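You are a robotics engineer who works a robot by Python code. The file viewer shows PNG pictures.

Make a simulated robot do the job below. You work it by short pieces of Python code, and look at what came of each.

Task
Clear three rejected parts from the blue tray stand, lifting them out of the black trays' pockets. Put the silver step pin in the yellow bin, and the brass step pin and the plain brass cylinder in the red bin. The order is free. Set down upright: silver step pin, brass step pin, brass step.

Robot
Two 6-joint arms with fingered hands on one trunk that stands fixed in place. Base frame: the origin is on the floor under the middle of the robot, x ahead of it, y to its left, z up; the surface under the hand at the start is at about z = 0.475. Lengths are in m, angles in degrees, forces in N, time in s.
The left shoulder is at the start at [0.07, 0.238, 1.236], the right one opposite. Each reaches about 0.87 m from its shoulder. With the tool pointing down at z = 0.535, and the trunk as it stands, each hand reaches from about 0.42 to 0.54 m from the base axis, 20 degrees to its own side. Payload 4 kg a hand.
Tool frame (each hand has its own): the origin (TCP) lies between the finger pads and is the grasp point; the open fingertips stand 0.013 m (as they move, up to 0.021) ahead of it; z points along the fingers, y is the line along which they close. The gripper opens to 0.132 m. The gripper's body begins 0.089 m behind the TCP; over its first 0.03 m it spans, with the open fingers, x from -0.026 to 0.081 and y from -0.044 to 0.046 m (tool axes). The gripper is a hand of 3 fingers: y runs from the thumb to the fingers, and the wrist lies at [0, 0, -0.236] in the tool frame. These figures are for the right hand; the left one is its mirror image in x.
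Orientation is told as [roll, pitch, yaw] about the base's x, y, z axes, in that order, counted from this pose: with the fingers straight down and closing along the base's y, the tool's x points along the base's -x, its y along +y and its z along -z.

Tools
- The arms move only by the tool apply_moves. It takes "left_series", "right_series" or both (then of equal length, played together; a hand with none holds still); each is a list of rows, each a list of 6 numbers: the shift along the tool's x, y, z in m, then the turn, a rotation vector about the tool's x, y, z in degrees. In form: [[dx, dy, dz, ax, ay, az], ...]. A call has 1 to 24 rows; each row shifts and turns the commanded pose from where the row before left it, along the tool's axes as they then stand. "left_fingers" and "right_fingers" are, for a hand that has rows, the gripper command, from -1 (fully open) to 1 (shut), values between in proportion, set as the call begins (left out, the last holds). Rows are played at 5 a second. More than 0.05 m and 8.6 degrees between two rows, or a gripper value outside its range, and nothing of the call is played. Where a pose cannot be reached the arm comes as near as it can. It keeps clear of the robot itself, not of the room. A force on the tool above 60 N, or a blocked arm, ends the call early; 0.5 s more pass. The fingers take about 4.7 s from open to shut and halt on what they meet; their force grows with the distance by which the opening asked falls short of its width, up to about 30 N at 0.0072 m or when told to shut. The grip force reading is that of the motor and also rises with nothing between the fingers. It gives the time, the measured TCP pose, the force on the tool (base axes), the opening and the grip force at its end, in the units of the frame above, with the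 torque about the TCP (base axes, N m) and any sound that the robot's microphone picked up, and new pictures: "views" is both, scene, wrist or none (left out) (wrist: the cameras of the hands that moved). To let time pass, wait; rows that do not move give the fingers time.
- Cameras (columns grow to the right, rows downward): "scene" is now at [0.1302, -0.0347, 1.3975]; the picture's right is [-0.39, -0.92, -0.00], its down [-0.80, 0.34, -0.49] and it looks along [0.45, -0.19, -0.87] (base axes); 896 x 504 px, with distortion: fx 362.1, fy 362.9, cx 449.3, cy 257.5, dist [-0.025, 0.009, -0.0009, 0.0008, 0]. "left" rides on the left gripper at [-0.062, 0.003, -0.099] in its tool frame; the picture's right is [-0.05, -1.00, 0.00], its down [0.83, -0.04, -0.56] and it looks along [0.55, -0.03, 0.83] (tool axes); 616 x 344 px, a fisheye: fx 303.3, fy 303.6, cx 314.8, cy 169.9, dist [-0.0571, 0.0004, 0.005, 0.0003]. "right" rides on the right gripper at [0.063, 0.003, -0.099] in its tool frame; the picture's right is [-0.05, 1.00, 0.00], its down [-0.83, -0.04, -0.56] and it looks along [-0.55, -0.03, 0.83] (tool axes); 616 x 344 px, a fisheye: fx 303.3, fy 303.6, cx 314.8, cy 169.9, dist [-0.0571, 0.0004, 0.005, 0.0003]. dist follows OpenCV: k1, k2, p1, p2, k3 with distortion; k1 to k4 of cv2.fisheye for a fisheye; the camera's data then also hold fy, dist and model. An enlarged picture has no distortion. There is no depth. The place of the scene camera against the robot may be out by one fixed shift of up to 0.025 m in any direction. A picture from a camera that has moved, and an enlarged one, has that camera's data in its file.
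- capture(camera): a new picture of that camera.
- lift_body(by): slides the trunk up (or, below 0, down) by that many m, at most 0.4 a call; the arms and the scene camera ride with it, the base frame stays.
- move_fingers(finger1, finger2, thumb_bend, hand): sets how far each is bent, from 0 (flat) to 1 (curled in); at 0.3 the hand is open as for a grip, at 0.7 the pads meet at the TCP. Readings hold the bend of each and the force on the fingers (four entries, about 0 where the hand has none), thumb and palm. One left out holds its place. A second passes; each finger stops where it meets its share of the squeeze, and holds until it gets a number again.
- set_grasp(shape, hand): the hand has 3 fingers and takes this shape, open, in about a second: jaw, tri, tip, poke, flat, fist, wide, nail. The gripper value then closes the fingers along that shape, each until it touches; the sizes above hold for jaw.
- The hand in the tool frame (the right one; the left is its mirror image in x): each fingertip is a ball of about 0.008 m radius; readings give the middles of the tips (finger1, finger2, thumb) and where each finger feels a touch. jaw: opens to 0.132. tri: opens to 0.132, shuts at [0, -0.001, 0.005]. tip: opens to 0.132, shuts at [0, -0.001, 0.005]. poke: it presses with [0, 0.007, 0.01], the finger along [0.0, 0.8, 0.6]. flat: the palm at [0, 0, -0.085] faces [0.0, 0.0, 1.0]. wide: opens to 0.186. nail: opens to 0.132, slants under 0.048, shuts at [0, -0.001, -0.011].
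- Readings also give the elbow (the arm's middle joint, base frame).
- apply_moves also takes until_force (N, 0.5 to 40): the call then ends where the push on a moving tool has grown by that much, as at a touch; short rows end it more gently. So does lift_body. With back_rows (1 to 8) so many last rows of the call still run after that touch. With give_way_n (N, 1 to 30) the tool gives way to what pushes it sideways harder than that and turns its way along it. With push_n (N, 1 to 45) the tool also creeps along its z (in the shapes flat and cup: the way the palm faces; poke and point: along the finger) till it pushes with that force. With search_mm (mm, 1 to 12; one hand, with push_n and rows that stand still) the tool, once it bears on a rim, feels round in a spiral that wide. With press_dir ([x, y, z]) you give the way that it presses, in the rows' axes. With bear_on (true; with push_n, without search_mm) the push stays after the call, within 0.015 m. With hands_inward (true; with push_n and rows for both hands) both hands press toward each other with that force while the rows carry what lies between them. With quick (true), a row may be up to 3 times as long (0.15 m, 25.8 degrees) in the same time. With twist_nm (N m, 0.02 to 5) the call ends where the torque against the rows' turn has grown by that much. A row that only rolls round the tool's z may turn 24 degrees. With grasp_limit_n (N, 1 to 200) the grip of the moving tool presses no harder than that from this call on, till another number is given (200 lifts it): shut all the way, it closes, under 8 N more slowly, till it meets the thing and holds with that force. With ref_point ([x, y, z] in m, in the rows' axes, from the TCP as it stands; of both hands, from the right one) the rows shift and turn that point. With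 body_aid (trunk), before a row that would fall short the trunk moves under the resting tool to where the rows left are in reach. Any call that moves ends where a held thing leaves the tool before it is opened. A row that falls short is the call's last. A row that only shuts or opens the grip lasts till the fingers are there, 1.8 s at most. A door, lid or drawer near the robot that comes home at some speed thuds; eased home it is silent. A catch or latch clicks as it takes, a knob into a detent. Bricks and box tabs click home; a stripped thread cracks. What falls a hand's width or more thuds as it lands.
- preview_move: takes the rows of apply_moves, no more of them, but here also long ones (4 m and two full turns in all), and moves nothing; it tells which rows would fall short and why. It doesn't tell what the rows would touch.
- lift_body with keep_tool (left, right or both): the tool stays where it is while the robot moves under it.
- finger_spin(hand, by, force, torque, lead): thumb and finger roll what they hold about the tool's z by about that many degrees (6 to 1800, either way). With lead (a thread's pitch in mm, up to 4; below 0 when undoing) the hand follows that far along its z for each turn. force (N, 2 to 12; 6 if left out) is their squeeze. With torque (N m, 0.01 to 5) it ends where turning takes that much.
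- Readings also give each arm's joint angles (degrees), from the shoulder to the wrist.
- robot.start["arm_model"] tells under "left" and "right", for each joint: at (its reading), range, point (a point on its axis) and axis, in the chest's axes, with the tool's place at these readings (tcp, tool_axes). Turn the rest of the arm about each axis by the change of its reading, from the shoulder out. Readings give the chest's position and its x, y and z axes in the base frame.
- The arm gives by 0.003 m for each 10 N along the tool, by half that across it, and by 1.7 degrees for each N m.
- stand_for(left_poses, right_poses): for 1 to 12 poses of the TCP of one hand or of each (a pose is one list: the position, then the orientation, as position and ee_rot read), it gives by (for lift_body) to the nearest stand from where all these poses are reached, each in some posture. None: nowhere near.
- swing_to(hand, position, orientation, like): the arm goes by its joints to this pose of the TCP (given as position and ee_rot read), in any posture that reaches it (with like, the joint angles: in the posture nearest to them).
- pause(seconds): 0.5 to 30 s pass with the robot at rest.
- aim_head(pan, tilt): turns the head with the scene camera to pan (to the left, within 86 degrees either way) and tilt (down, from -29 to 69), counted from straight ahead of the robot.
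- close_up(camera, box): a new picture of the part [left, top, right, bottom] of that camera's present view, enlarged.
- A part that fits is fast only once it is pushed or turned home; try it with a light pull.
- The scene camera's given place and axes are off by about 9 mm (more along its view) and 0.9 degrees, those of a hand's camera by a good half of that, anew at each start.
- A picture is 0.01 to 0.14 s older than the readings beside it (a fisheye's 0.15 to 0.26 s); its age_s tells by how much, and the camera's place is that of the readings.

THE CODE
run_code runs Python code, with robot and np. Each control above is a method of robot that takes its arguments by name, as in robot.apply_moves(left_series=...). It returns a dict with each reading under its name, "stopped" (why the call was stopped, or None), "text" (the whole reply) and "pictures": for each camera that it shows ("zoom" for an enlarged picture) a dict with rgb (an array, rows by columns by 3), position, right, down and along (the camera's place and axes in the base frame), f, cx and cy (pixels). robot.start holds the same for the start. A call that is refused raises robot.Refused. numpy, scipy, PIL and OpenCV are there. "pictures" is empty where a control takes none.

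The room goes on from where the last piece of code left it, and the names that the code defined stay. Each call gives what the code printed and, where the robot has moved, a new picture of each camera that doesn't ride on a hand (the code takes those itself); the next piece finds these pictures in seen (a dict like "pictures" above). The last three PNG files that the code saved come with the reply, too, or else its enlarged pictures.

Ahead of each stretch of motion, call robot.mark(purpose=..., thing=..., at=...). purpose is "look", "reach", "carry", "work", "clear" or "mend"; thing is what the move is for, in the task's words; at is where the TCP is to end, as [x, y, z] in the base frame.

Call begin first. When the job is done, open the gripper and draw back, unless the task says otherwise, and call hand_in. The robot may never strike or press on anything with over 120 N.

Request:
begin()

```text
The code runs in /workdir/runs/start0.
t: 0.0
left_position: [0.4328, 0.2371, 0.7914]
left_ee_rot: [0.1, -0.1, 0.1]
left_wrist_force: [0.3, -0.6, 0.0]
left_moment: [0.01, 0.01, 0.03]
left_finger_gap: 0.1318
left_gripper_force: 0.1
left_shape: jaw
left_bend: [0.3, 0.3, 0.3]
left_finger forces: [0.0, 0.0, 0.1, 0.1, 0.0, 0.0]
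left_fingertips: [[-0.0121, 0.0744, 0.0053], [0.0113, 0.0746, 0.005], [-0.0005, -0.0747, 0.0044]]
left_joint angles: [5.9, 0.0, 0.0, 109.5, 0.0, -115.2, 90.0]
left_elbow: [0.1322, 0.2368, 0.9178]
right_position: [0.365, -0.4543, 0.7922]
right_ee_rot: [0.1, 0.1, 0.2]
right_wrist_force: [-0.6, 0.1, 0.4]
right_moment: [0.02, 0.0, 0.01]
right_finger_gap: 0.1318
right_gripper_force: 0.1
right_shape: jaw
right_bend: [0.3, 0.3, 0.3]
right_finger forces: [0.0, 0.0, 0.0, 0.1, 0.0, 0.1]
right_fingertips: [[0.0123, 0.0743, 0.0044], [-0.0116, 0.0735, 0.0049], [-0.0005, -0.0751, 0.0039]]
right_joint angles: [-16.0, 61.6, 0.0, 109.1, 58.2, -83.6, -73.2]
right_elbow: [0.061, -0.5192, 1.0817]
trunk travel left (down, up): [-0.681, 0.259]
chest position: [0.0015, -0.0021, 1.2364]
chest axes: [[1.0, 0.0004, -0.0016], [-0.0004, 1.0, 0.001], [0.0016, -0.001, 1.0]]
head pan, tilt: [-23.2, 60.5]
at 0 s; pictures: scene
```

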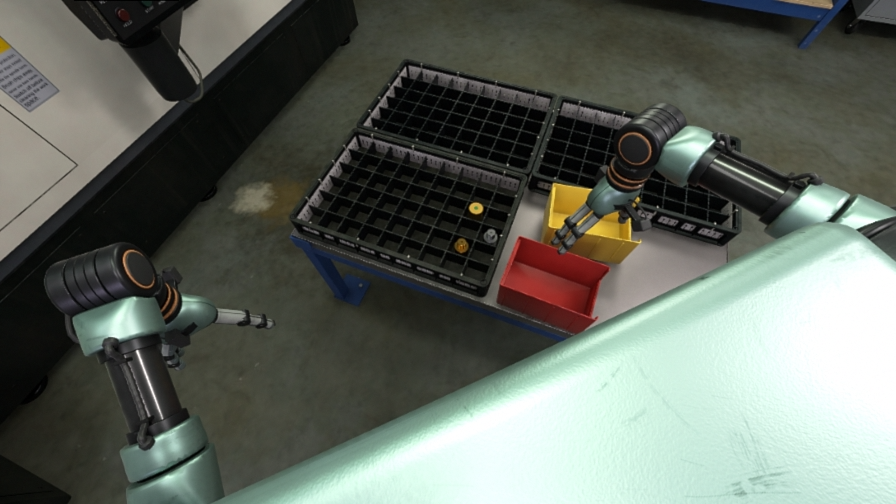

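```python
print(robot.start.keys())
print(robot.start['arm_model'])
p=robot.start['pictures']['scene']
print({k:v for k,v in p.items() if k!='rgb'})
z1=robot.close_up(camera='scene',box=[420,180,540,280])
print(z1['text'])
print({k:(v if k!='rgb' else v.shape) for k,v in z1['pictures']['zoom'].items()})
z2=robot.close_up(camera='scene',box=[440,150,700,350])
z3=robot.close_up(camera='scene',box=[270,40,760,350])
```

```text
dict_keys(['stopped', 'text', 't', 'left_position', 'left_ee_rot', 'left_wrist_force', 'left_moment', 'left_finger_gap', 'left_gripper_force', 'left_shape', 'left_bend', 'left_finger forces', 'left_fingertips', 'left_joint angles', 'left_elbow', 'right_position', 'right_ee_rot', 'right_wrist_force', 'right_moment', 'right_finger_gap', 'right_gripper_force', 'right_shape', 'right_bend', 'right_finger forces', 'right_fingertips', 'right_joint angles', 'right_elbow', 'trunk travel left (down, up)', 'chest position', 'chest axes', 'head pan, tilt', 'pictures', 'arm_model'])
{'left': {'at': [5.91, 0.0, 0.0, 109.49, 0.0, -115.2, 90.0], 'range': [[-66.0, 170.0], [-23.0, 147.0], [0.0, 0.0], [2.0, 144.0], [-164.0, 164.0], [-115.0, 115.0], [-172.0, 172.0]], 'point': [[0.068, 0.1691, 0.0004], [0.068, 0.2389, 0.0003], [0.078, 0.2388, -0.0953], [0.1312, 0.2386, -0.3153], [0.2352, 0.2386, -0.2989], [0.4289, 0.2387, -0.2066], [0.4291, 0.2386, -0.2616]], 'axis': [[0.0, -1.0, 0.001], [0.9945, 0.0001, 0.1045], [0.0, 0.0, 0.0], [0.0, -1.0, 0.0009], [-0.9027, -0.0004, -0.4303], [0.0, -1.0, 0.0009], [-0.005, 0.0009, 1.0]], 'slides': [False, False, False, False, False, False, False], 'tcp': [0.43, 0.2385, -0.4429], 'tool_axes': [[-1.0, 0.0, -0.005], [0.0, 1.0, -0.0009], [0.005, -0.0009, -1.0]]}, 'right': {'at': [-16.04, 61.56, 0.0, 109.12, 58.24, -83.6, -73.2], 'range': [[-66.0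, 170.0], [-23.0, 147.0], [0.0, 0.0], [2.0, 144.0], [-164.0, 164.0], [-115.0, 115.0], [-172.0, 172.0]], 'point': [[0.068, -0.1667, 0.0007], [0.068, -0.2365, 0.0008], [0.0554, -0.3211, -0.0432], [0.0548, -0.5185, -0.154], [0.1565, -0.5143, -0.1807], [0.3606, -0.4525, -0.2043], [0.3607, -0.4526, -0.2593]], 'axis': [[0.0, -1.0, 0.001], [-0.9615, 0.0003, 0.2748], [0.0, 0.0, 0.0], [0.2416, -0.4755, 0.8459], [0.9513, 0.2878, -0.11], [0.2898, -0.9571, 0.0015], [0.0019, -0.0009, -1.0]], 'slides': [False, False, False, False, False, False, False], 'tcp': [0.3611, -0.4527, -0.4406], 'tool_axes': [[-1.0, -0.0007, -0.0019], [-0.0007, 1.0, -0.0009], [0.0019, -0.0009, -1.0]]}}
{'position': array([ 0.1302, -0.0347,  1.3975]), 'right': array([-3.940e-01, -9.191e-01, -2.000e-04]), 'down': array([-0.8005,  0.3433, -0.4913]), 'along': array([ 0.4517, -0.1934, -0.871 ]), 'f': 362.1, 'cx': 449.3, 'cy': 257.5, 'fy': 362.9, 'dist': array([-0.025 ,  0.009 , -0.0009,  0.0008,  0.    ]), 'model': 'radial', 'age_s': 0.033}
5.06 times; it has an f, cx and cy of its own
{'position': array([ 0.1302, -0.0347,  1.3975]), 'right': array([-3.940e-01, -9.191e-01, -2.000e-04]), 'down': array([-0.8005,  0.3433, -0.4913]), 'along': array([ 0.4517, -0.1934, -0.871 ]), 'f': 1831.0, 'cx': 292.4, 'cy': 391.5, 'age_s': 0.033, 'rgb': (506, 896, 3)}
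at 0 s; pictures: 002_zoom.png, 003_zoom.png, 004_zoom.png
```

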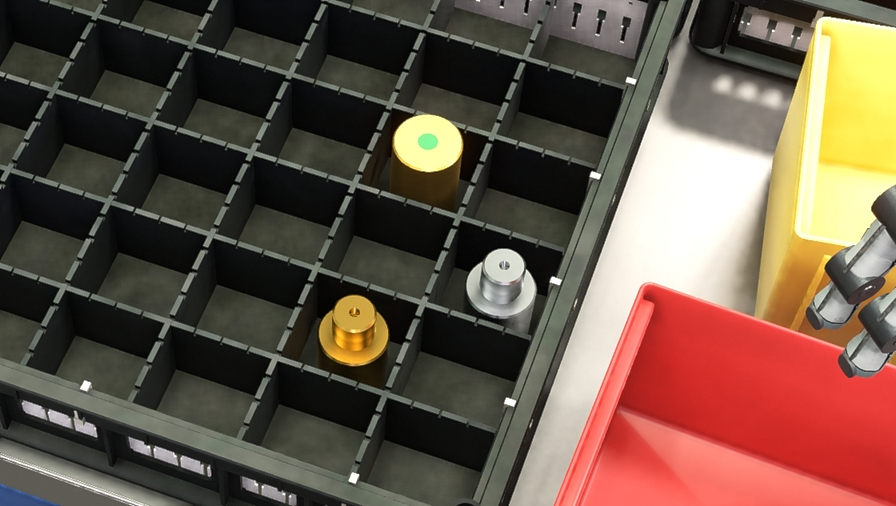

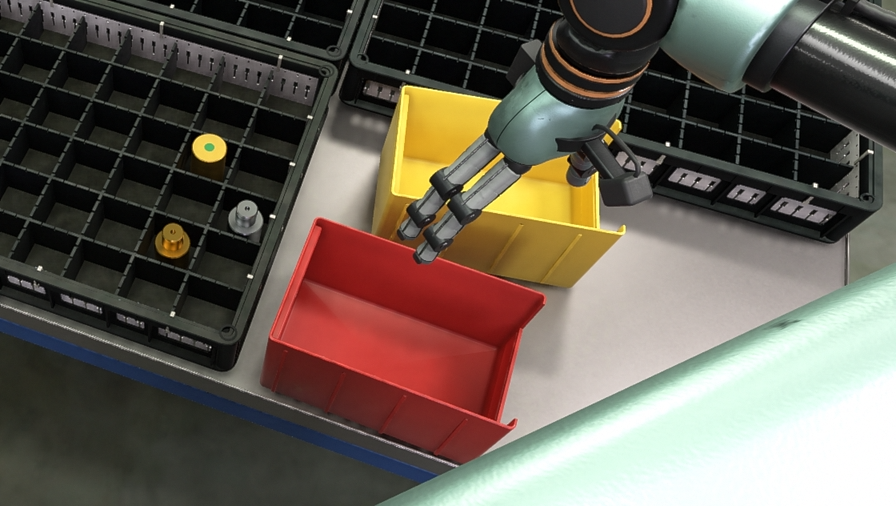

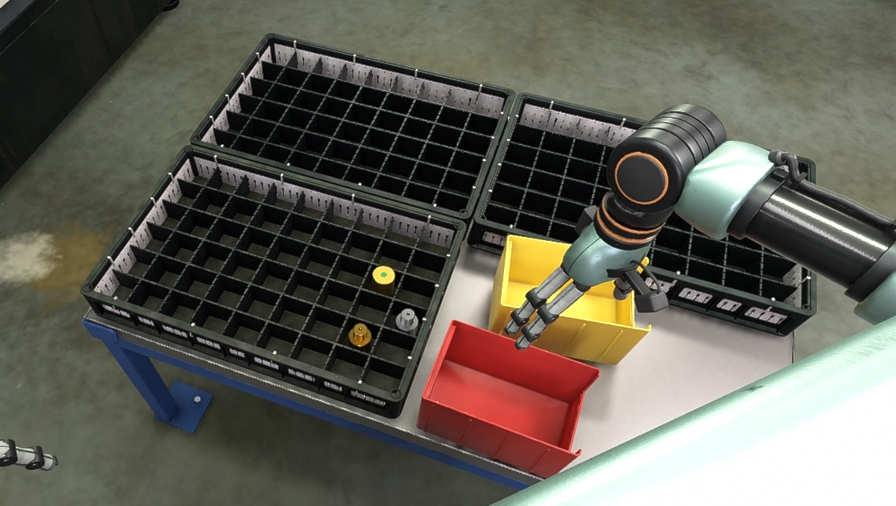

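```python
from PIL import Image
import cv2
def save(p,name,scale=1):
    im=Image.fromarray(p['rgb'] if isinstance(p,dict) else p)
    if scale!=1: im=im.resize((int(im.width*scale),int(im.height*scale)),Image.LANCZOS)
    im.save(name)
def info(p): return {k:(v if k!='rgb' else v.shape) for k,v in p.items()}
r0=robot.capture(camera='right')['pictures']['right']
l0=robot.capture(camera='left')['pictures']['left']
print(info(r0));print(info(l0))
save(r0,'r0.png',2);save(l0,'l0.png',2)
```

```text
{'position': array([ 0.3014, -0.4505,  0.8916]), 'right': array([5.120e-02, 9.987e-01, 9.000e-04]), 'down': array([ 0.8311, -0.0431,  0.5544]), 'along': array([ 0.5536, -0.0277, -0.8323]), 'f': 303.3, 'cx': 314.8, 'cy': 169.9, 'fy': 303.6, 'dist': array([-0.0571,  0.0004,  0.005 ,  0.0003]), 'model': 'fisheye', 'age_s': 0.239, 'rgb': (344, 616, 3)}
{'position': array([0.4936, 0.2384, 0.8894]), 'right': array([ 5.190e-02, -9.986e-01, -8.000e-04]), 'down': array([-0.8313, -0.0436,  0.554 ]), 'along': array([-0.5533, -0.0281, -0.8325]), 'f': 303.3, 'cx': 314.8, 'cy': 169.9, 'fy': 303.6, 'dist': array([-0.0571,  0.0004,  0.005 ,  0.0003]), 'model': 'fisheye', 'age_s': 0.221, 'rgb': (344, 616, 3)}
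at 0 s; pictures: r0.png, l0.png
```

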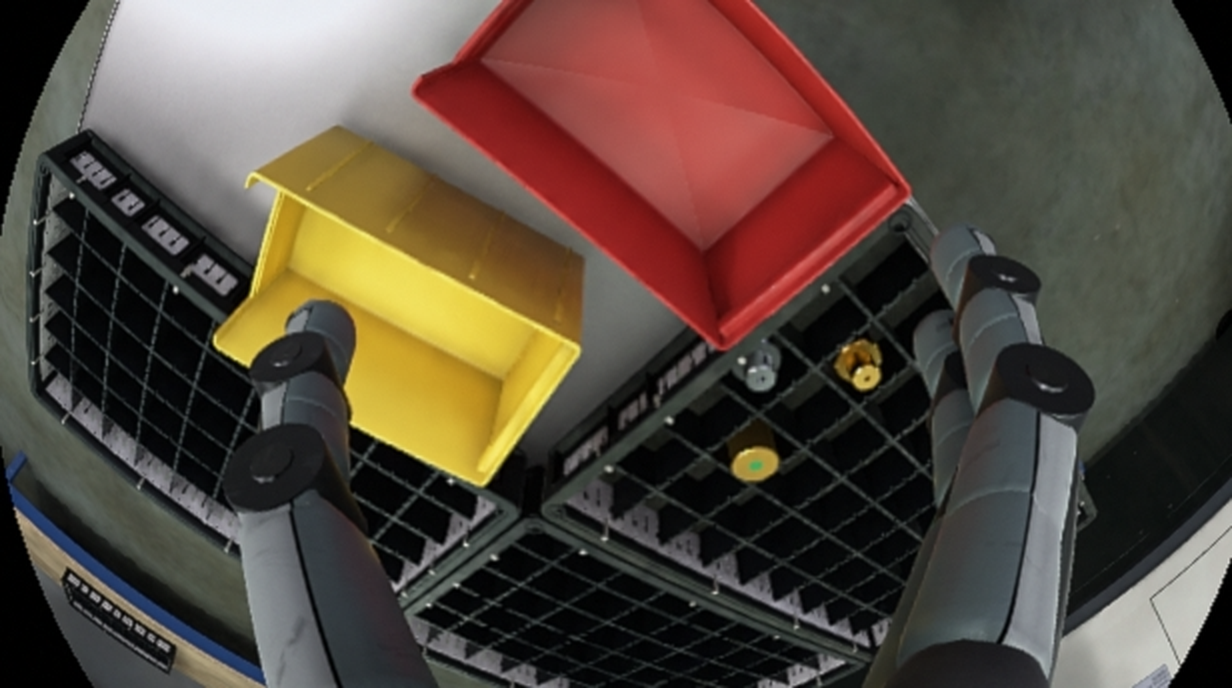

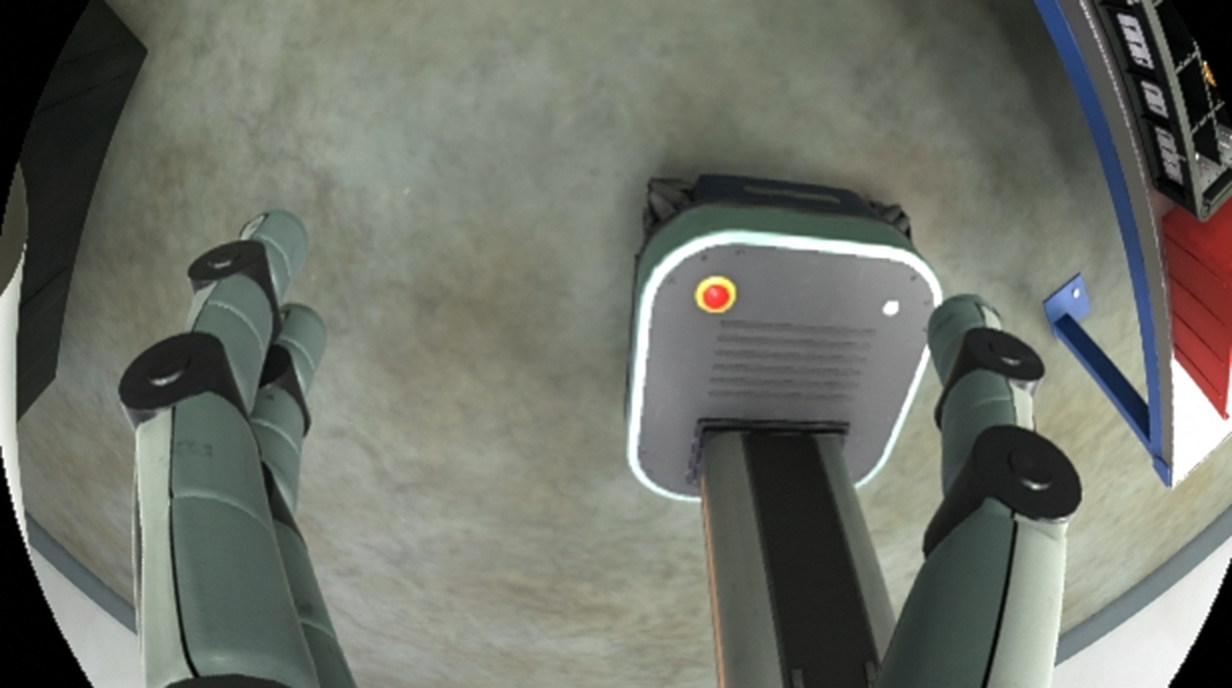

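```python
Z1=z1['pictures']['zoom'];Z2=z2['pictures']['zoom'];Z3=z3['pictures']['zoom']
RZ1=robot.close_up(camera='right',box=[340,150,470,250])['pictures']['zoom']
RZ2=robot.close_up(camera='right',box=[90,40,330,260])['pictures']['zoom']
RZ3=robot.close_up(camera='right',box=[190,0,470,200])['pictures']['zoom']
for p in (RZ1,RZ2,RZ3,Z2,Z3): print(info(p))
```

```text
{'position': array([ 0.3014, -0.4505,  0.8916]), 'right': array([5.120e-02, 9.987e-01, 9.000e-04]), 'down': array([ 0.8311, -0.0431,  0.5544]), 'along': array([ 0.5536, -0.0277, -0.8323]), 'f': 1212.7, 'cx': -101.6, 'cy': 167.6, 'age_s': 0.239, 'rgb': (616, 616, 3)}
{'position': array([ 0.3014, -0.4505,  0.8916]), 'right': array([5.120e-02, 9.987e-01, 9.000e-04]), 'down': array([ 0.8311, -0.0431,  0.5544]), 'along': array([ 0.5536, -0.0277, -0.8323]), 'f': 544.1, 'cx': 586.4, 'cy': 366.7, 'age_s': 0.239, 'rgb': (616, 616, 3)}
{'position': array([ 0.3014, -0.4505,  0.8916]), 'right': array([5.120e-02, 9.987e-01, 9.000e-04]), 'down': array([ 0.8311, -0.0431,  0.5544]), 'along': array([ 0.5536, -0.0277, -0.8323]), 'f': 518.2, 'cx': 266.4, 'cy': 469.9, 'age_s': 0.239, 'rgb': (616, 616, 3)}
{'position': array([ 0.1302, -0.0347,  1.3975]), 'right': array([-3.940e-01, -9.191e-01, -2.000e-04]), 'down': array([-0.8005,  0.3433, -0.4913]), 'along': array([ 0.4517, -0.1934, -0.871 ]), 'f': 908.0, 'cx': 142.1, 'cy': 271.1, 'age_s': 0.033, 'rgb': (506, 896, 3)}
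{'position': array([ 0.1302, -0.0347,  1.3975]), 'right': array([-3.940e-01, -9.191e-01, -2.000e-04]), 'down': array([-0.8005,  0.3433, -0.4913]), 'along': array([ 0.4517, -0.1934, -0.871 ]), 'f': 583.7, 'cx': 340.5, 'cy': 354.1, 'age_s': 0.033, 'rgb': (506, 896, 3)}
at 0 s; pictures: 007_zoom.png, 008_zoom.png, 009_zoom.png
```

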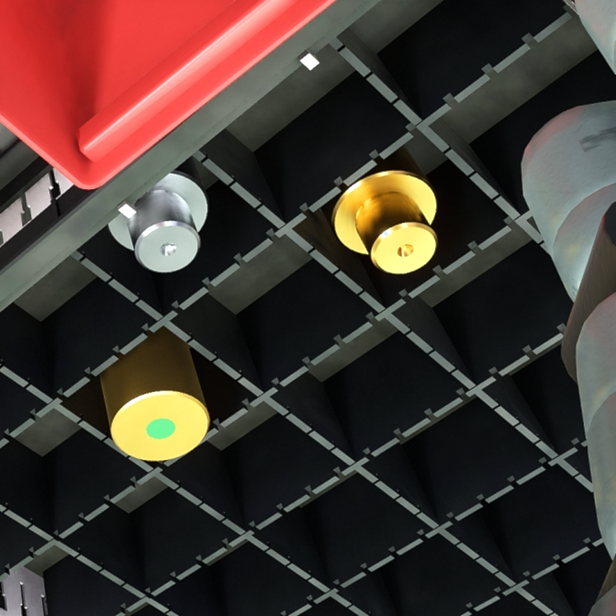

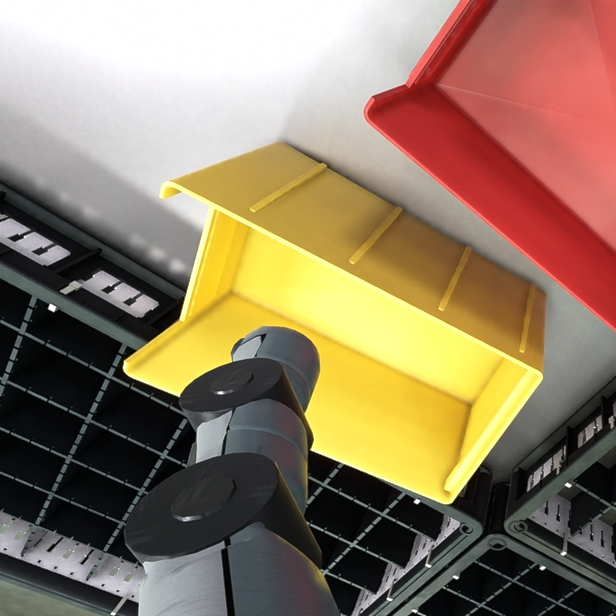

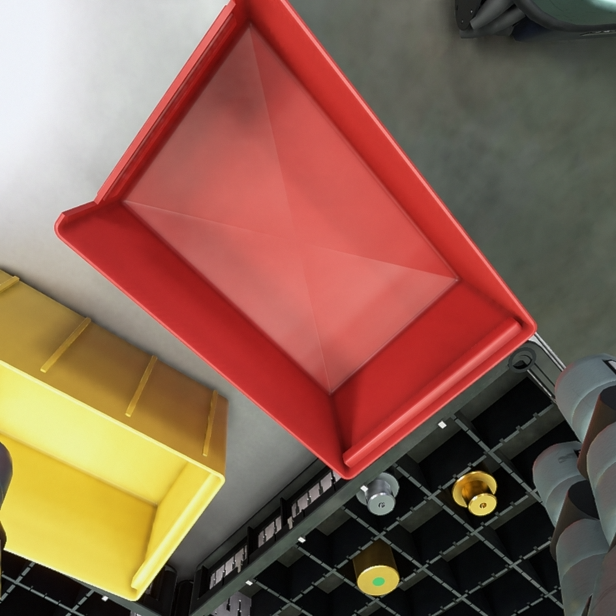

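```python
np.set_printoptions(precision=4,suppress=True)
def ray(p,u,v):
    if p.get('model')=='fisheye':
        K=np.array([[p['f'],0,p['cx']],[0,p['fy'],p['cy']],[0,0,1.]])
        x,y=cv2.fisheye.undistortPoints(np.array([[[u,v]]],float),K,np.array(p['dist'],float))[0,0]
    elif p.get('model')=='radial':
        K=np.array([[p['f'],0,p['cx']],[0,p['fy'],p['cy']],[0,0,1.]])
        x,y=cv2.undistortPoints(np.array([[[u,v]]],float),K,np.array(p['dist'],float))[0,0]
    else:
        x=(u-p['cx'])/p['f'];y=(v-p['cy'])/p['f']
    d=x*np.array(p['right'])+y*np.array(p['down'])+np.array(p['along'])
    return np.array(p['position'],float),d/np.linalg.norm(d)
def tri(*obs):
    A=np.zeros((3,3));b=np.zeros(3);rs=[ray(*o) for o in obs]
    for o,d in rs:
        M=np.eye(3)-np.outer(d,d);A+=M;b+=M@o
    X=np.linalg.solve(A,b)
    return X,[round(float(np.linalg.norm(np.cross(X-o,d))),4) for o,d in rs]
def onz(p,u,v,z):
    o,d=ray(p,u,v);return o+d*(z-o[2])/d[2]
def proj(p,X):
    X=np.atleast_2d(X)-np.array(p['position'])
    c=np.stack([X@p['right'],X@p['down'],X@p['along']],1)
    if p.get('model')=='fisheye':
        K=np.array([[p['f'],0,p['cx']],[0,p['fy'],p['cy']],[0,0,1.]])
        return cv2.fisheye.projectPoints(c[None],np.zeros(3),np.zeros(3),K,np.array(p['dist'],float))[0][0]
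    if p.get('model')=='radial':
        K=np.array([[p['f'],0,p['cx']],[0,p['fy'],p['cy']],[0,0,1.]])
        return cv2.projectPoints(c,np.zeros(3),np.zeros(3),K,np.array(p['dist'],float))[0][:,0]
    return np.stack([p['cx']+p['f']*c[:,0]/c[:,2],p['cy']+p['f']*c[:,1]/c[:,2]],1)
pairs={
'silver':((Z1,504,265),(RZ1,169,249)),
'brasspin':((Z1,354.5,312),(RZ1,405,250)),
'cyl':((Z1,428,141.5),(RZ1,160.5,428.5)),
'tab1':((Z1,510,402),(RZ1,309,61)),
'tab2':((Z1,555,281),(RZ1,127,210)),
'g_a':((Z1,421,302),(RZ1,287,229)),
'g_b':((Z1,460,216),(RZ1,163,322)),
'g_c':((Z1,385,394),(RZ1,420,126)),
'g_d':((Z1,316,268),(RZ1,383,312)),
'g_e':((Z1,356,185),(RZ1,265,396)),
'red_top_far_left':((Z2,317,219),(RZ3,347,478)),
'red_top_near_left':((Z2,269,339),(RZ3,536,329)),
'red_top_far_right':((Z2,545,295),(RZ3,56,229)),
'red_floor_far_left':((Z2,305,280),(RZ3,330,394)),
'red_floor_far_right':((Z2,497,348),(RZ3,124,203)),
'yel_top_far_left':((Z2,403,87),(RZ2,450,503)),
'yel_top_near_left':((Z2,392,195),(RZ2,541,374)),
'yel_top_near_right':((Z2,624,235),(RZ2,163,185)),
'yel_top_far_right':((Z2,619,122),(RZ2,125,371)),
'yel_bot_near_right':((Z2,571,288),(RZ2,281,142)),
'yel_floor_far_left':((Z2,404,156),(RZ2,471,403)),
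}
for k,v in pairs.items(): print(k,*tri(*v))
```

```text
silver [ 0.597  -0.3646  0.5296] [0.0107, 0.0107]
brasspin [ 0.6012 -0.2748  0.5307] [0.0105, 0.0105]
cyl [ 0.6946 -0.3618  0.5275] [0.0103, 0.0103]
tab1 [ 0.5104 -0.3258  0.5428] [0.0104, 0.0104]
tab2 [ 0.5718 -0.383   0.5378] [0.0106, 0.0106]
g_a [ 0.6    -0.3158  0.5166] [0.0108, 0.0108]
g_b [ 0.646  -0.3613  0.5151] [0.0105, 0.0105]
g_c [ 0.5533 -0.2731  0.5184] [0.0102, 0.0102]
g_d [ 0.6459 -0.2706  0.5148] [0.0106, 0.0106]
g_e [ 0.6901 -0.3145  0.5154] [0.0104, 0.0104]
red_top_far_left [ 0.5256 -0.4052  0.5866] [0.0097, 0.0097]
red_top_near_left [ 0.4186 -0.2961  0.5936] [0.0092, 0.0092]
red_top_far_right [ 0.3398 -0.5379  0.6518] [0.0071, 0.0071]
red_floor_far_left [ 0.5115 -0.405   0.477 ] [0.0101, 0.0101]
red_floor_far_right [ 0.3446 -0.5401  0.5217] [0.0069, 0.0069]
yel_top_far_left [ 0.6636 -0.5942  0.565 ] [0.0085, 0.0085]
yel_top_near_left [ 0.5244 -0.4966  0.5798] [0.0098, 0.0098]
yel_top_near_right [ 0.3221 -0.5203  0.802 ] [0.0002, 0.0002]
yel_top_far_right [ 0.5867 -0.9288  0.4358] [0.0028, 0.0028]
yel_bot_near_right [ 0.3584 -0.6135  0.5822] [0.0052, 0.0052]
yel_floor_far_left [ 0.5979 -0.5726  0.5152] [0.0119, 0.0119]
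at 0 s; pictures: none, as the robot has not moved
```

```python
from scipy.spatial.transform import Rotation as Rot
R0=np.diag([-1.,1,-1])
def Rtool(rpy): return Rot.from_euler('xyz',rpy,degrees=True).as_matrix()@R0
def rpy_of(R): return Rot.from_matrix(R@R0.T).as_euler('xyz',degrees=True)
def tips(rd,h='right'):
    return np.array(rd[h+'_position'])+np.array(rd[h+'_fingertips'])@Rtool(rd[h+'_ee_rot']).T
def draw(p,pts,name,rad=None,scale=1):
    im=np.ascontiguousarray(p['rgb']).copy()
    if scale!=1: im=cv2.resize(im,None,fx=scale,fy=scale,interpolation=cv2.INTER_CUBIC)
    pts=np.atleast_2d(pts)
    for X,uv in zip(pts,proj(p,pts)):
        r=3 if rad is None else rad*p['f']/((X-p['position'])@p['along'])*scale
        cv2.circle(im,(int(round(((uv[0]+.5)*scale-.5)*16)),int(round(((uv[1]+.5)*scale-.5)*16))),int(r*16),(255,0,255),1,cv2.LINE_AA,4)
    save(im,name)
S=robot.start
ZA=robot.close_up(camera='scene',box=[535,190,655,265])['pictures']['zoom']
ZB=robot.close_up(camera='scene',box=[180,285,300,360])['pictures']['zoom']
draw(ZA,tips(S),'a.png',.008);draw(ZB,tips(S,'left'),'b.png',.008)
draw(r0,tips(S),'c.png',.008,2)
print(proj(ZA,tips(S)),proj(ZB,tips(S,'left')),info(ZA),info(ZB))
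```

```text
[[266.1159 464.5058]
 [223.2693 398.9159]
 [665.7608 258.3853]] [[105.1723 477.6056]
 [109.9838 564.639 ]
 [707.8075 291.9189]] {'position': array([ 0.1302, -0.0347,  1.3975]), 'right': array([-0.394 , -0.9191, -0.0002]), 'down': array([-0.8005,  0.3433, -0.4913]), 'along': array([ 0.4517, -0.1934, -0.871 ]), 'f': 2428.6, 'cx': -533.9, 'cy': 454.0, 'age_s': 0.033, 'rgb': (506, 896, 3)} {'position': array([ 0.1302, -0.0347,  1.3975]), 'right': array([-0.394 , -0.9191, -0.0002]), 'down': array([-0.8005,  0.3433, -0.4913]), 'along': array([ 0.4517, -0.1934, -0.871 ]), 'f': 2399.7, 'cx': 1851.2, 'cy': -183.4, 'age_s': 0.033, 'rgb': (506, 896, 3)}
at 0 s; pictures: a.png, b.png, c.png
```

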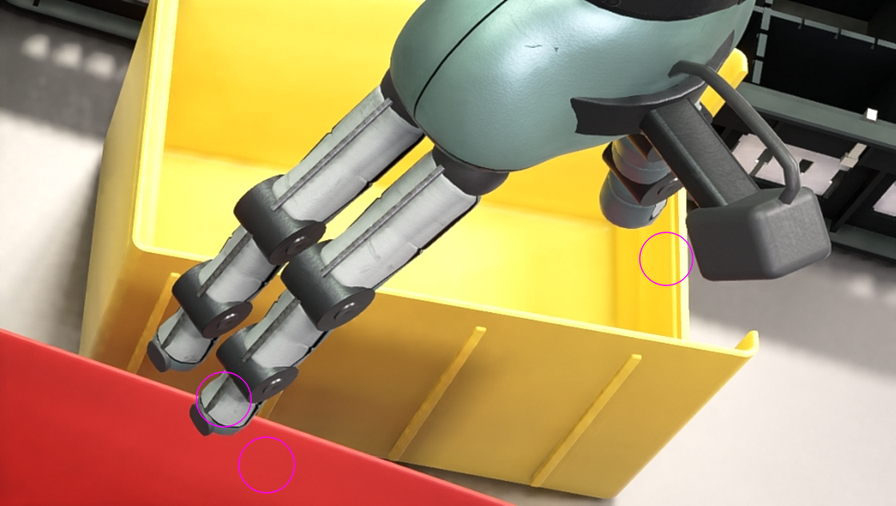

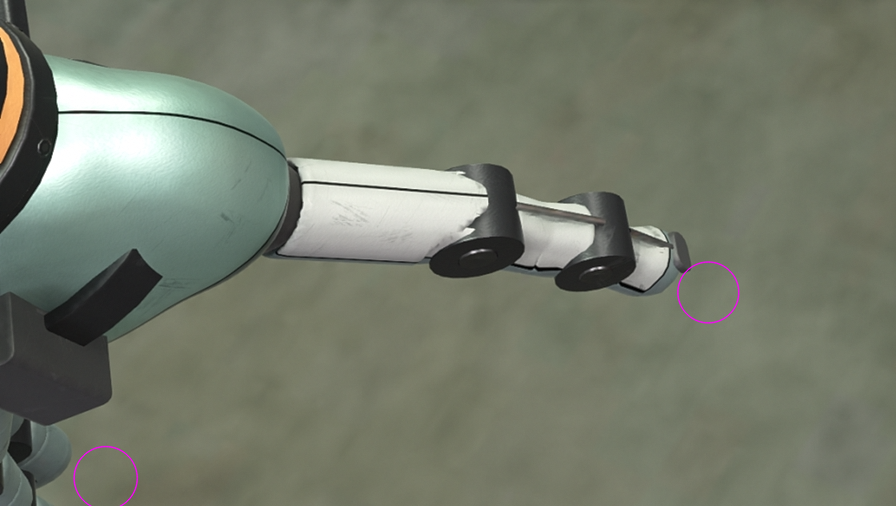

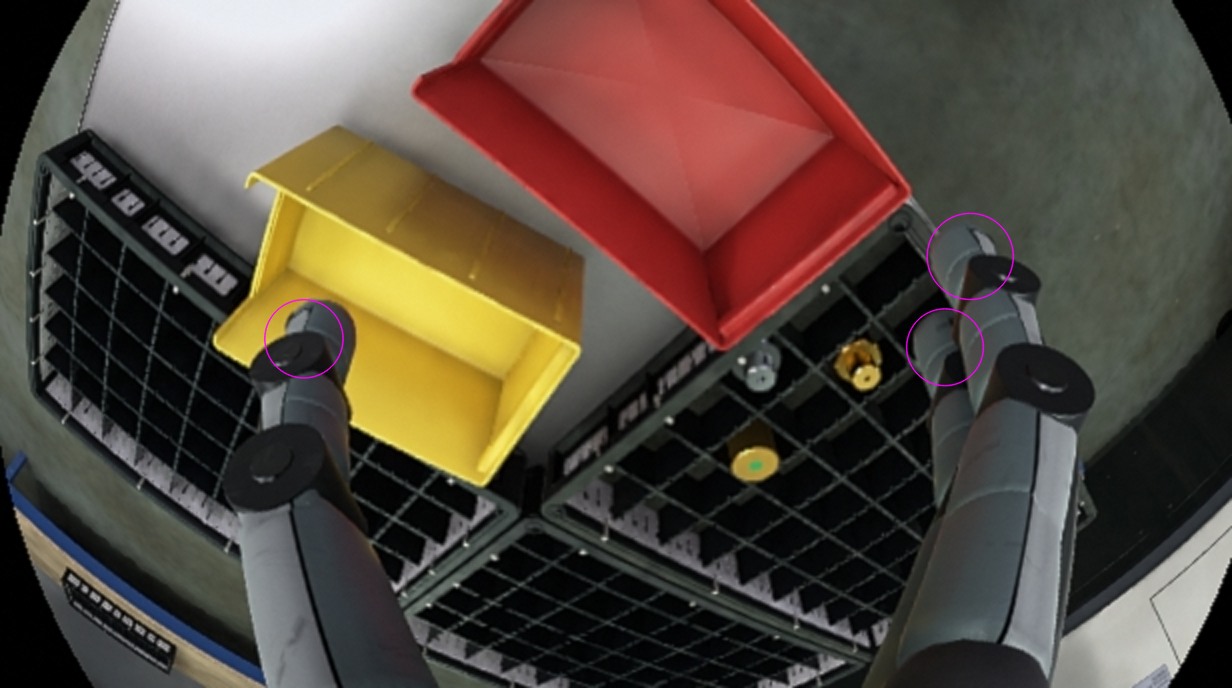

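```python
from scipy.optimize import least_squares
def corr(p,c,kind):
    # c: 3 shift, 3 rot(deg) in camera axes
    q=dict(p);M=np.stack([p['right'],p['down'],p['along']],1).astype(float)
    u,_,vt=np.linalg.svd(M);M=u@vt
    q['position']=np.array(p['position'])+M@c[:3]
    M2=M@Rot.from_rotvec(c[3:6],degrees=True).as_matrix()
    q['right'],q['down'],q['along']=M2.T
    return q
TR=tips(S);TL=tips(S,'left')
def res(x,pr=False):
    cs,cr=x[:6],x[6:12];r=[]
    r+=list(cs[:3]/.015)+list(cs[3:]/.6)+list(cr[:3]/.003)+list(cr[3:]/.35)
    r+=list(((proj(corr(ZA,cs,'s'),TR)-[[224,405],[181,341],[630,200]])/6).ravel())
    r+=list(((proj(corr(ZB,cs,'s'),TL[[0,2]])-[[40,455],[652,263]])/6).ravel())
    r+=list(((proj(corr(r0,cr,'r'),TR)-np.array([[968,262],[948,345],[318,337]])/2)/3).ravel())
    P={}
    for k,(a,b) in pairs.items():
        A=corr(a[0],cs,'s');B=corr(b[0],cr,'r')
        X,e=tri((A,)+a[1:],(B,)+b[1:]);P[k]=X
        o1,d1=ray(A,*a[1:]);o2,d2=ray(B,*b[1:]);n=np.cross(d1,d2);n/=np.linalg.norm(n)
        r.append((o1-o2)@n/(.0007 if a[0] is Z1 else .003))
        if pr: print(k,X,e)
    g=np.array([P[k][2] for k in P if k.startswith('g_')]);r+=list((g-g.mean())/.001)
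    return np.array(r)
sol=least_squares(res,np.zeros(12),loss='soft_l1');print(sol.x);print(res(sol.x,True))
cs,cr=sol.x[:6],sol.x[6:]
```

```text
[ 0.0152  0.0036  0.0077 -0.8164 -0.0933  0.5968 -0.002  -0.0001 -0.0034
  0.1058 -0.2041  0.426 ]
silver [ 0.5774 -0.3682  0.5382] [0.0001, 0.0001]
brasspin [ 0.5837 -0.2807  0.5376] [0.0001, 0.0001]
cyl [ 0.6691 -0.366   0.5393] [0.0, 0.0]
tab1 [ 0.4961 -0.3296  0.5468] [0.0, 0.0]
tab2 [ 0.553  -0.3859  0.546 ] [0.0001, 0.0001]
g_a [ 0.5818 -0.3207  0.5239] [0.0002, 0.0002]
g_b [ 0.6238 -0.3652  0.5254] [0.0, 0.0]
g_c [ 0.5381 -0.2782  0.5236] [0.0002, 0.0002]
g_d [ 0.6265 -0.277   0.5227] [0.0001, 0.0001]
g_e [ 0.6671 -0.3202  0.5255] [0.0, 0.0]
red_top_far_left [ 0.5076 -0.4073  0.5943] [0.0006, 0.0006]
red_top_near_left [ 0.4074 -0.2994  0.5947] [0.0006, 0.0006]
red_top_far_right [ 0.3371 -0.5624  0.6035] [0.0001, 0.0001]
red_floor_far_left [ 0.4974 -0.4074  0.4786] [0.0008, 0.0008]
red_floor_far_right [ 0.3382 -0.5558  0.4816] [0.0008, 0.0008]
yel_top_far_left [ 0.6203 -0.5789  0.5948] [0.0001, 0.0001]
yel_top_near_left [ 0.5027 -0.4942  0.5923] [0.0006, 0.0006]
yel_top_near_right [ 0.3737 -0.709   0.5621] [0.001, 0.001]
yel_top_far_right [ 0.4813 -0.7658  0.5973] [0.0005, 0.0005]
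yel_bot_near_right [ 0.3678 -0.6777  0.4754] [0.0007, 0.0007]
yel_floor_far_left [ 0.5671 -0.5635  0.5376] [0.0014, 0.0014]
[ 1.0147  0.239   0.5108 -1.3606 -0.1555  0.9947 -0.6564 -0.0389 -1.1195
  0.3023 -0.5832  1.2172  0.2901  0.7638  0.282   0.475   0.2637 -0.4715
  0.3004 -0.2915 -0.6598 -0.3636  0.3486 -0.8722 -0.3092  0.0458  0.0834
  0.7856  0.3313  0.2565 -0.1276 -0.0395  0.1494  0.6653 -0.1361 -0.6494
  0.2884 -0.1426 -0.403  -0.4044  0.0705 -0.5027 -0.5075 -0.0847 -0.4031
  0.6335 -0.3581 -0.4493  0.9126 -0.3085  1.1863 -0.6459 -1.5086  1.2767]
at 0 s; pictures: none, as the robot has not moved
```

```python
cZ1,cZ2,cZ3=[corr(p,cs,'s') for p in (Z1,Z2,Z3)]
cR1,cR2,cR3=[corr(p,cr,'r') for p in (RZ1,RZ2,RZ3)]
print('red floor',[onz(cR3,*uv,.479)[:2] for uv in [(330,394),(459,280),(251,25),(124,203)]])
print('red rim',[onz(cZ2,*uv,.595)[:2] for uv in [(317,219),(269,339),(514,429),(545,295)]])
print('yel rim',[onz(cZ2,*uv,.595)[:2] for uv in [(403,87),(392,195),(624,235),(619,122)]])
print('yel rim',[onz(cR2,*uv,.595)[:2] for uv in [(450,503),(541,374),(163,185),(125,371)]])
print('yel floor',[onz(cR2,*uv,.479)[:2] for uv in [(471,403),(232,292),(281,142),(545,290)]])
print('stand corner',onz(cZ3,84,320,.475),onz(cZ3,81,290,.55))
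print('tray corners',[onz(cZ3,*uv,.548)[:2] for uv in [(81,290),(190,146),(468,222),(402,403)]])
A=robot.close_up(camera='scene',box=[445,215,510,262])['pictures']['zoom']
B=robot.close_up(camera='right',box=[408,160,452,204])['pictures']['zoom']
C=robot.close_up(camera='right',box=[352,200,402,250])['pictures']['zoom']
for p in (A,B,C): print(p['f'],p['cx'],p['cy'])
for yaw in (0,45,90,135,180,-45,-90,-135):
    try:
        r=robot.stand_for(right_poses=[[.577,-.368,.535,0,0,yaw],[.584,-.281,.535,0,0,yaw],[.669,-.366,.535,0,0,yaw],[.669,-.366,.68,0,0,yaw],[.40,-.42,.535,0,0,yaw],[.52,-.60,.535,0,0,yaw],[.52,-.60,.68,0,0,yaw],[.40,-.42,.68,0,0,yaw]])
        print(yaw,r['text'])
    except Exception as e: print(yaw,e)
```

```text
red floor [array([ 0.4981, -0.4075]), array([ 0.4073, -0.3086]), array([ 0.2473, -0.4579]), array([ 0.3392, -0.5561])]
red rim [array([ 0.5066, -0.4067]), array([ 0.4067, -0.2993]), array([ 0.2375, -0.461 ]), array([ 0.3395, -0.5679])]
yel rim [array([ 0.6201, -0.5787]), array([ 0.5008, -0.4923]), array([ 0.3639, -0.6816]), array([ 0.4826, -0.7673])]
yel rim [array([ 0.6202, -0.579 ]), array([ 0.5016, -0.4941]), array([ 0.3663, -0.6846]), array([ 0.4825, -0.7688])]
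yel floor [array([ 0.6094, -0.5807]), array([ 0.4814, -0.76  ]), array([ 0.3678, -0.6753]), array([ 0.4954, -0.4979])]
stand corner [0.8417 0.1612 0.475 ] [0.8468 0.1359 0.55  ]
tray corners [array([0.8485, 0.1363]), array([ 1.1151, -0.1414]), array([ 0.7082, -0.5589]), array([ 0.4281, -0.2811])]
3896.9 144.5 456.6
2298.0 -628.7 207.1
2298.0 -186.5 -129.6
0 by: None
45 by: None
90 by: None
135 by: None
180 by: None
-45 by: None
-90 by: None
-135 by: None
at 0 s; pictures: scene, 012_zoom.png, 013_zoom.png, 014_zoom.png
```

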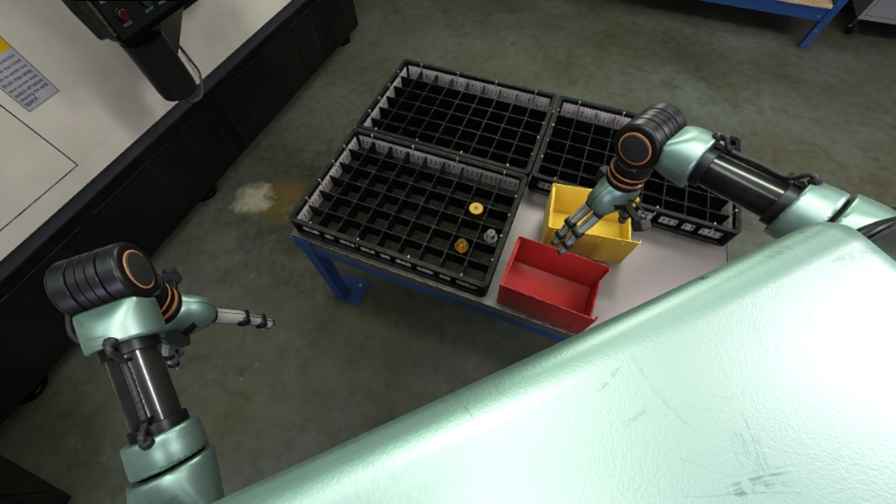

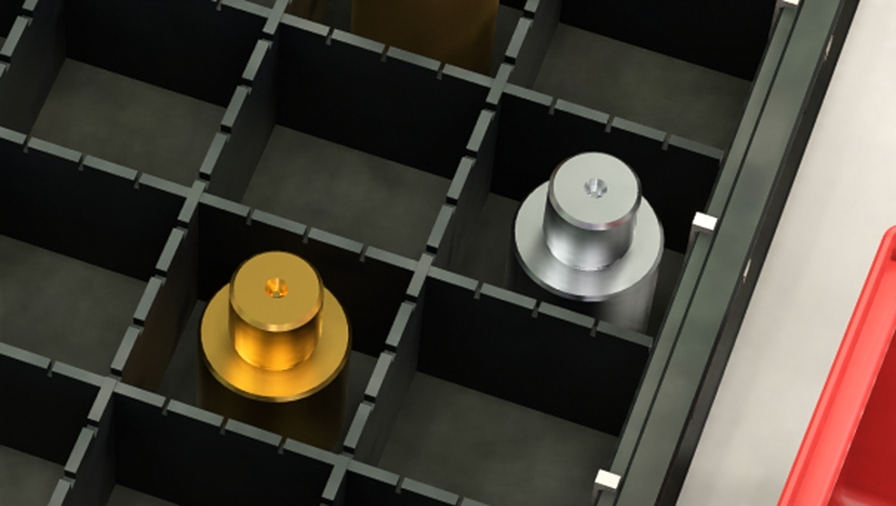

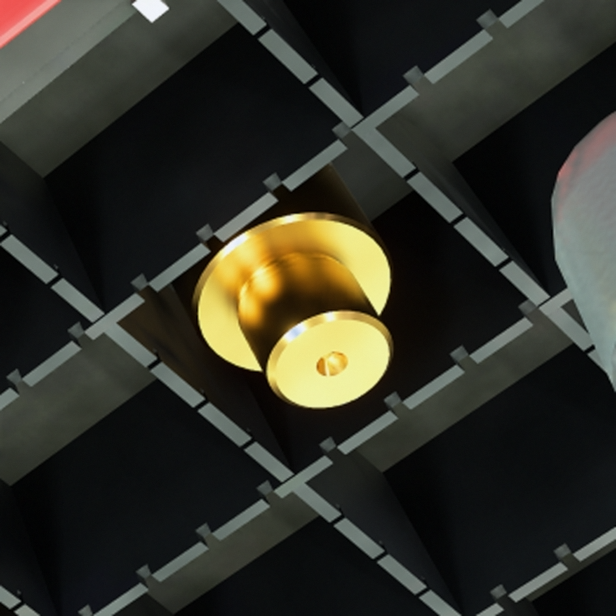

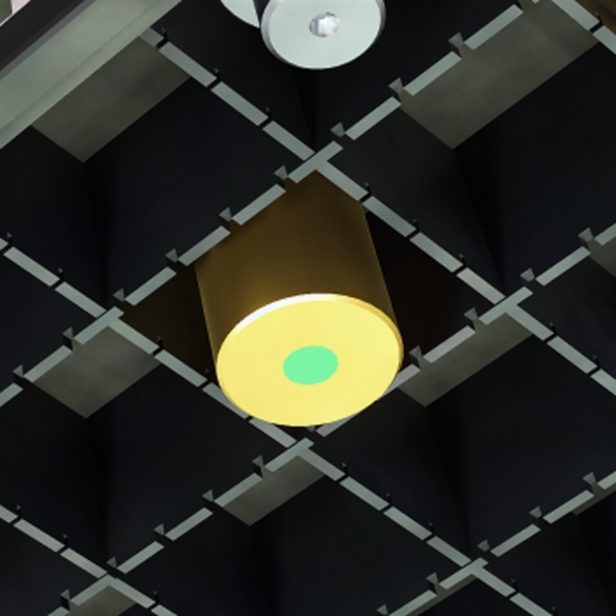

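```python
cA=corr(A,cs,'s');cB=corr(B,cr,'r');cC=corr(C,cr,'r')
print('brass top',tri((cA,276,288),(cB,332,364)))
print('brass shoulder',tri((cA,275,331),(cB,294,294)))
print('silver top',tri((cA,595.5,187),(cC,324,24)))
d=(np.array([.5837,-.2807,.5376])-cA['position'])@cA['along'];print('neck',94*d/cA['f'],'base',151*(d+.018)/cA['f'])
# pocket floor: corner under the grid crossing
g=onz(cA,281,15,.5245);o,dd=ray(cA,275,124)
t=np.linalg.lstsq(dd[:2,None],(g-o)[:2],rcond=None)[0][0];print('pocket floor',o+t*dd,g)
AM=S['arm_model']['right']
def fk(q,chest=None,all=False):
    chest=np.array(S['chest position']) if chest is None else np.array(chest)
    Cx=np.array(S['chest axes']).T
    R=np.eye(3);t=np.zeros(3);pts=[]
    for i in range(7):
        a=np.array(AM['axis'][i]);p=np.array(AM['point'][i])
        pts.append(chest+Cx@(R@p+t))
        if np.linalg.norm(a)<.5: continue
        Ri=Rot.from_rotvec(a/np.linalg.norm(a)*np.radians(q[i]-AM['at'][i])).as_matrix()
        t=t+R@(p-Ri@p);R=R@Ri
    P=chest+Cx@(R@np.array(AM['tcp'])+t);RR=Cx@R@np.array(AM['tool_axes']).T
    return (P,RR,np.array(pts)) if all else (P,RR)
print(fk(S['right_joint angles']))
idx=[0,1,3,4,5,6];lo=np.array(AM['range'])[idx,0];hi=np.array(AM['range'])[idx,1]
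def ik(P,R,dz=0,q0=None):
    q0=np.array(S['right_joint angles'] if q0 is None else q0,float)
    ch=np.array(S['chest position'])+[0,0,dz]
    def f(x):
        q=np.zeros(7);q[idx]=x;p,r=fk(q,ch)
        return np.r_[(p-P)*1000,Rot.from_matrix(r@R.T).as_rotvec(degrees=True)*4]
    s=least_squares(f,np.clip(q0[idx],lo+.01,hi-.01),bounds=(lo,hi),max_nfev=60)
    q=np.zeros(7);q[idx]=s.x
    return q,np.linalg.norm(s.fun[:3]),np.linalg.norm(s.fun[3:])/4,fk(q,ch,True)[2][3]
T={'sil':[.577,-.368],'bp':[.584,-.281],'cyl':[.669,-.366],'red':[.39,-.42],'yel':[.50,-.61]}
for dz in (-.1,-.15,-.2,-.25,-.3,-.35,-.4):
    print('dz',dz)
    for k,xy in T.items():
        for z in (.537,.68):
            q,e,er,el=ik(np.r_[xy,z],Rtool([0,0,45]),dz)
            print('  ',k,z,q.round(0),round(e,1),round(er,1),el.round(2))
```

```text
brass top (array([ 0.5837, -0.2806,  0.5376]), [0.0, 0.0])
brass shoulder (array([ 0.5833, -0.2807,  0.5155]), [0.0004, 0.0004])
silver top (array([ 0.5776, -0.3685,  0.5378]), [0.0002, 0.0002])
neck 0.023956037089098055 base 0.039180047699694846
pocket floor [ 0.6683 -0.3207  0.4715] [ 0.6681 -0.321   0.5245]
(array([ 0.3624, -0.4547,  0.7951]), array([[-1.    , -0.0011,  0.001 ],
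       [-0.0011,  1.    , -0.0013],
       [-0.001 , -0.0013, -1.    ]]))
dz -0.1
   sil 0.537 [  45.   12.    0.   18.    9.  -64. -148.] 0.0 0.0 [ 0.31 -0.3   0.94]
   sil 0.68 [  33.   16.    0.   65.   13.  -99. -142.] 0.0 0.0 [ 0.26 -0.33  0.9 ]
   bp 0.537 [  41.    4.    0.   28.    3.  -69. -139.] 0.0 0.0 [ 0.3  -0.26  0.91]
   bp 0.68 [  33.    5.    0.   68.    4. -101. -137.] 0.0 0.0 [ 0.27 -0.27  0.89]
   cyl 0.537 [  52.   10.    0.   11.    7.  -54. -146.] 44.7 8.7 [ 0.34 -0.3   0.96]
   cyl 0.68 [  64.   11.    0.   11.    5.  -74. -146.] 6.5 1.6 [ 0.37 -0.3   1.03]
   red 0.537 [  -3.   28.    0.   83.   28.  -80. -138.] 0.0 0.0 [ 0.08 -0.39  0.85]
   red 0.68 [  -6.   44.    0.  106.   44.  -96. -124.] 0.0 0.0 [ 0.08 -0.46  0.91]
   yel 0.537 [  42.   33.    0.   12.   27.  -57. -172.] 21.4 4.4 [ 0.27 -0.41  0.96]
   yel 0.68 [  34.   41.    0.   45.   33.  -88. -163.] 0.0 0.0 [ 0.23 -0.45  0.95]
dz -0.15
   sil 0.537 [  35.   13.    0.   45.   11.  -81. -144.] 0.0 0.0 [ 0.27 -0.31  0.85]
   sil 0.68 [  35.   17.    0.   72.   14. -107. -140.] 0.0 0.0 [ 0.27 -0.33  0.85]
   bp 0.537 [  34.    4.    0.   49.    4.  -83. -138.] 0.0 0.0 [ 0.27 -0.26  0.84]
   bp 0.68 [  35.    6.    0.   74.    5. -109. -137.] 0.0 0.0 [ 0.28 -0.27  0.84]
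   cyl 0.537 [  56.   11.    0.   11.    6.  -61. -146.] 28.2 6.0 [ 0.35 -0.3   0.93]
   cyl 0.68 [  63.   12.    0.   21.    5.  -85. -146.] 0.0 0.0 [ 0.36 -0.3   0.97]
   red 0.537 [  -5.   33.    0.   92.   32.  -87. -134.] 0.0 0.0 [ 0.08 -0.41  0.82]
   red 0.68 [  -5.   52.    0.  112.   52.  -99. -118.] 0.0 0.0 [ 0.08 -0.49  0.89]
   yel 0.537 [  45.   35.    0.   14.   26.  -66. -172.] 5.9 1.3 [ 0.28 -0.42  0.92]
   yel 0.68 [  33.   45.    0.   54.   36.  -95. -159.] 0.0 0.0 [ 0.22 -0.46  0.91]
dz -0.2
   sil 0.537 [  33.   15.    0.   58.   12.  -92. -143.] 0.0 0.0 [ 0.26 -0.32  0.79]
   sil 0.68 [  38.   18.    0.   76.   15. -114. -140.] 0.0 0.0 [ 0.28 -0.34  0.81]
   bp 0.537 [  33.    5.    0.   60.    4.  -93. -137.] 0.0 0.0 [ 0.27 -0.27  0.78]
   bp 0.68 [  38.    6.    0.   78.    5. -115. -136.] 5.1 0.8 [ 0.29 -0.27  0.8 ]
   cyl 0.537 [  60.   11.    0.   11.    6.  -68. -146.] 15.3 3.5 [ 0.36 -0.3   0.91]
   cyl 0.68 [  61.   12.    0.   35.    6.  -96. -145.] 0.0 0.0 [ 0.36 -0.31  0.91]
   red 0.537 [  -6.   38.    0.  100.   38.  -92. -129.] 0.0 0.0 [ 0.07 -0.44  0.78]
   red 0.68 [  -3.   60.    0.  116.   62. -100. -112.] 0.0 0.0 [ 0.09 -0.52  0.88]
   yel 0.537 [  38.   38.    0.   33.   30.  -79. -167.] 0.0 0.0 [ 0.25 -0.44  0.86]
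   yel 0.68 [  34.   47.    0.   60.   38. -102. -157.] 0.0 0.0 [ 0.22 -0.47  0.87]
dz -0.25
   sil 0.537 [  33.   16.    0.   66.   13. -100. -141.] 0.0 0.0 [ 0.26 -0.33  0.75]
   sil 0.68 [  39.   20.    0.   79.   19. -115. -138.] 19.6 4.3 [ 0.28 -0.35  0.77]
   bp 0.537 [  33.    5.    0.   69.    5. -102. -137.] 0.0 0.0 [ 0.27 -0.27  0.74]
   bp 0.68 [  40.    7.    0.   80.    7. -115. -136.] 30.5 5.0 [ 0.3  -0.28  0.76]
   cyl 0.537 [  65.   11.    0.   11.    5.  -75. -147.] 5.3 1.3 [ 0.37 -0.3   0.88]
   cyl 0.68 [  63.   13.    0.   41.    6. -104. -145.] 0.0 0.0 [ 0.36 -0.31  0.87]
   red 0.537 [  -6.   45.    0.  107.   45.  -96. -123.] 0.0 0.0 [ 0.08 -0.47  0.76]
   red 0.68 [  -0.   69.    0.  119.   71. -100. -108.] 0.0 0.0 [ 0.1  -0.54  0.87]
   yel 0.537 [  34.   42.    0.   47.   34.  -89. -162.] 0.0 0.0 [ 0.23 -0.45  0.8 ]
   yel 0.68 [  38.   49.    0.   63.   39. -108. -156.] 0.0 0.0 [ 0.22 -0.48  0.84]
dz -0.3
   sil 0.537 [  35.   17.    0.   72.   15. -108. -140.] 0.0 0.0 [ 0.27 -0.33  0.7 ]
   sil 0.68 [  40.   24.    0.   84.   27. -115. -136.] 33.2 10.2 [ 0.28 -0.37  0.73]
   bp 0.537 [  35.    6.    0.   75.    5. -110. -137.] 0.0 0.0 [ 0.28 -0.27  0.69]
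   bp 0.68 [  43.    8.    0.   82.   10. -115. -135.] 52.6 9.5 [ 0.31 -0.28  0.72]
   cyl 0.537 [  62.   12.    0.   24.    5.  -87. -146.] 0.0 0.0 [ 0.36 -0.3   0.82]
   cyl 0.68 [  66.   13.    0.   43.    6. -110. -145.] 0.0 0.0 [ 0.37 -0.31  0.84]
   red 0.537 [  -5.   53.    0.  113.   54.  -99. -117.] 0.0 0.0 [ 0.08 -0.49  0.74]
   red 0.68 [   5.   75.    0.  120.   80. -101. -105.] 0.0 0.0 [ 0.11 -0.55  0.86]
   yel 0.537 [  33.   45.    0.   55.   37.  -96. -159.] 0.0 0.0 [ 0.22 -0.47  0.76]
   yel 0.68 [  43.   51.    0.   65.   39. -114. -156.] 0.0 0.0 [ 0.23 -0.49  0.81]
dz -0.35
   sil 0.537 [  38.   18.    0.   77.   16. -115. -139.] 0.9 0.2 [ 0.28 -0.34  0.66]
   sil 0.68 [  39.   31.    0.   92.   38. -115. -130.] 35.7 16.5 [ 0.27 -0.4   0.69]
   bp 0.537 [  38.    6.    0.   78.    6. -115. -136.] 8.9 1.4 [ 0.29 -0.27  0.65]
   bp 0.68 [  45.   11.    0.   84.   16. -115. -133.] 68.5 15.1 [ 0.31 -0.3   0.69]
   cyl 0.537 [  61.   12.    0.   36.    6.  -98. -145.] 0.0 0.0 [ 0.36 -0.31  0.76]
   cyl 0.68 [  71.   13.    0.   43.    5. -114. -145.] 0.0 0.0 [ 0.37 -0.31  0.81]
   red 0.537 [  -3.   62.    0.  117.   63. -100. -111.] 0.0 0.0 [ 0.09 -0.52  0.73]
   red 0.68 [  14.   75.    0.  120.   84. -110. -104.] 0.0 0.0 [ 0.12 -0.55  0.81]
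   yel 0.537 [  35.   48.    0.   60.   39. -103. -157.] 0.0 0.0 [ 0.22 -0.48  0.73]
   yel 0.68 [  42.   55.    0.   70.   45. -115. -153.] 9.2 4.5 [ 0.21 -0.5   0.77]
dz -0.4
   sil 0.537 [  39.   20.    0.   80.   20. -115. -138.] 22.2 5.0 [ 0.28 -0.35  0.62]
   sil 0.68 [  40.   38.    0.   97.   50. -115. -124.] 39.0 21.2 [ 0.25 -0.43  0.66]
   bp 0.537 [  40.    7.    0.   80.    7. -115. -136.] 33.8 5.6 [ 0.3  -0.28  0.61]
   bp 0.68 [  41.   23.    0.   97.   39. -115. -123.] 52.7 25.1 [ 0.29 -0.36  0.63]
   cyl 0.537 [  63.   13.    0.   41.    6. -105. -145.] 0.0 0.0 [ 0.36 -0.31  0.72]
   cyl 0.68 [  80.   12.    0.   34.    2. -115. -146.] 5.3 0.6 [ 0.38 -0.31  0.81]
   red 0.537 [   0.   70.    0.  119.   73. -100. -107.] 0.0 0.0 [ 0.1  -0.54  0.73]
   red 0.68 [  22.   76.    0.  120.   89. -115. -103.] 3.9 1.1 [ 0.13 -0.55  0.78]
   yel 0.537 [  38.   50.    0.   64.   39. -109. -156.] 0.0 0.0 [ 0.22 -0.48  0.69]
   yel 0.68 [  41.   61.    0.   76.   54. -115. -149.] 18.3 8.8 [ 0.2  -0.52  0.74]
at 0 s; pictures: none, as the robot has not moved
```

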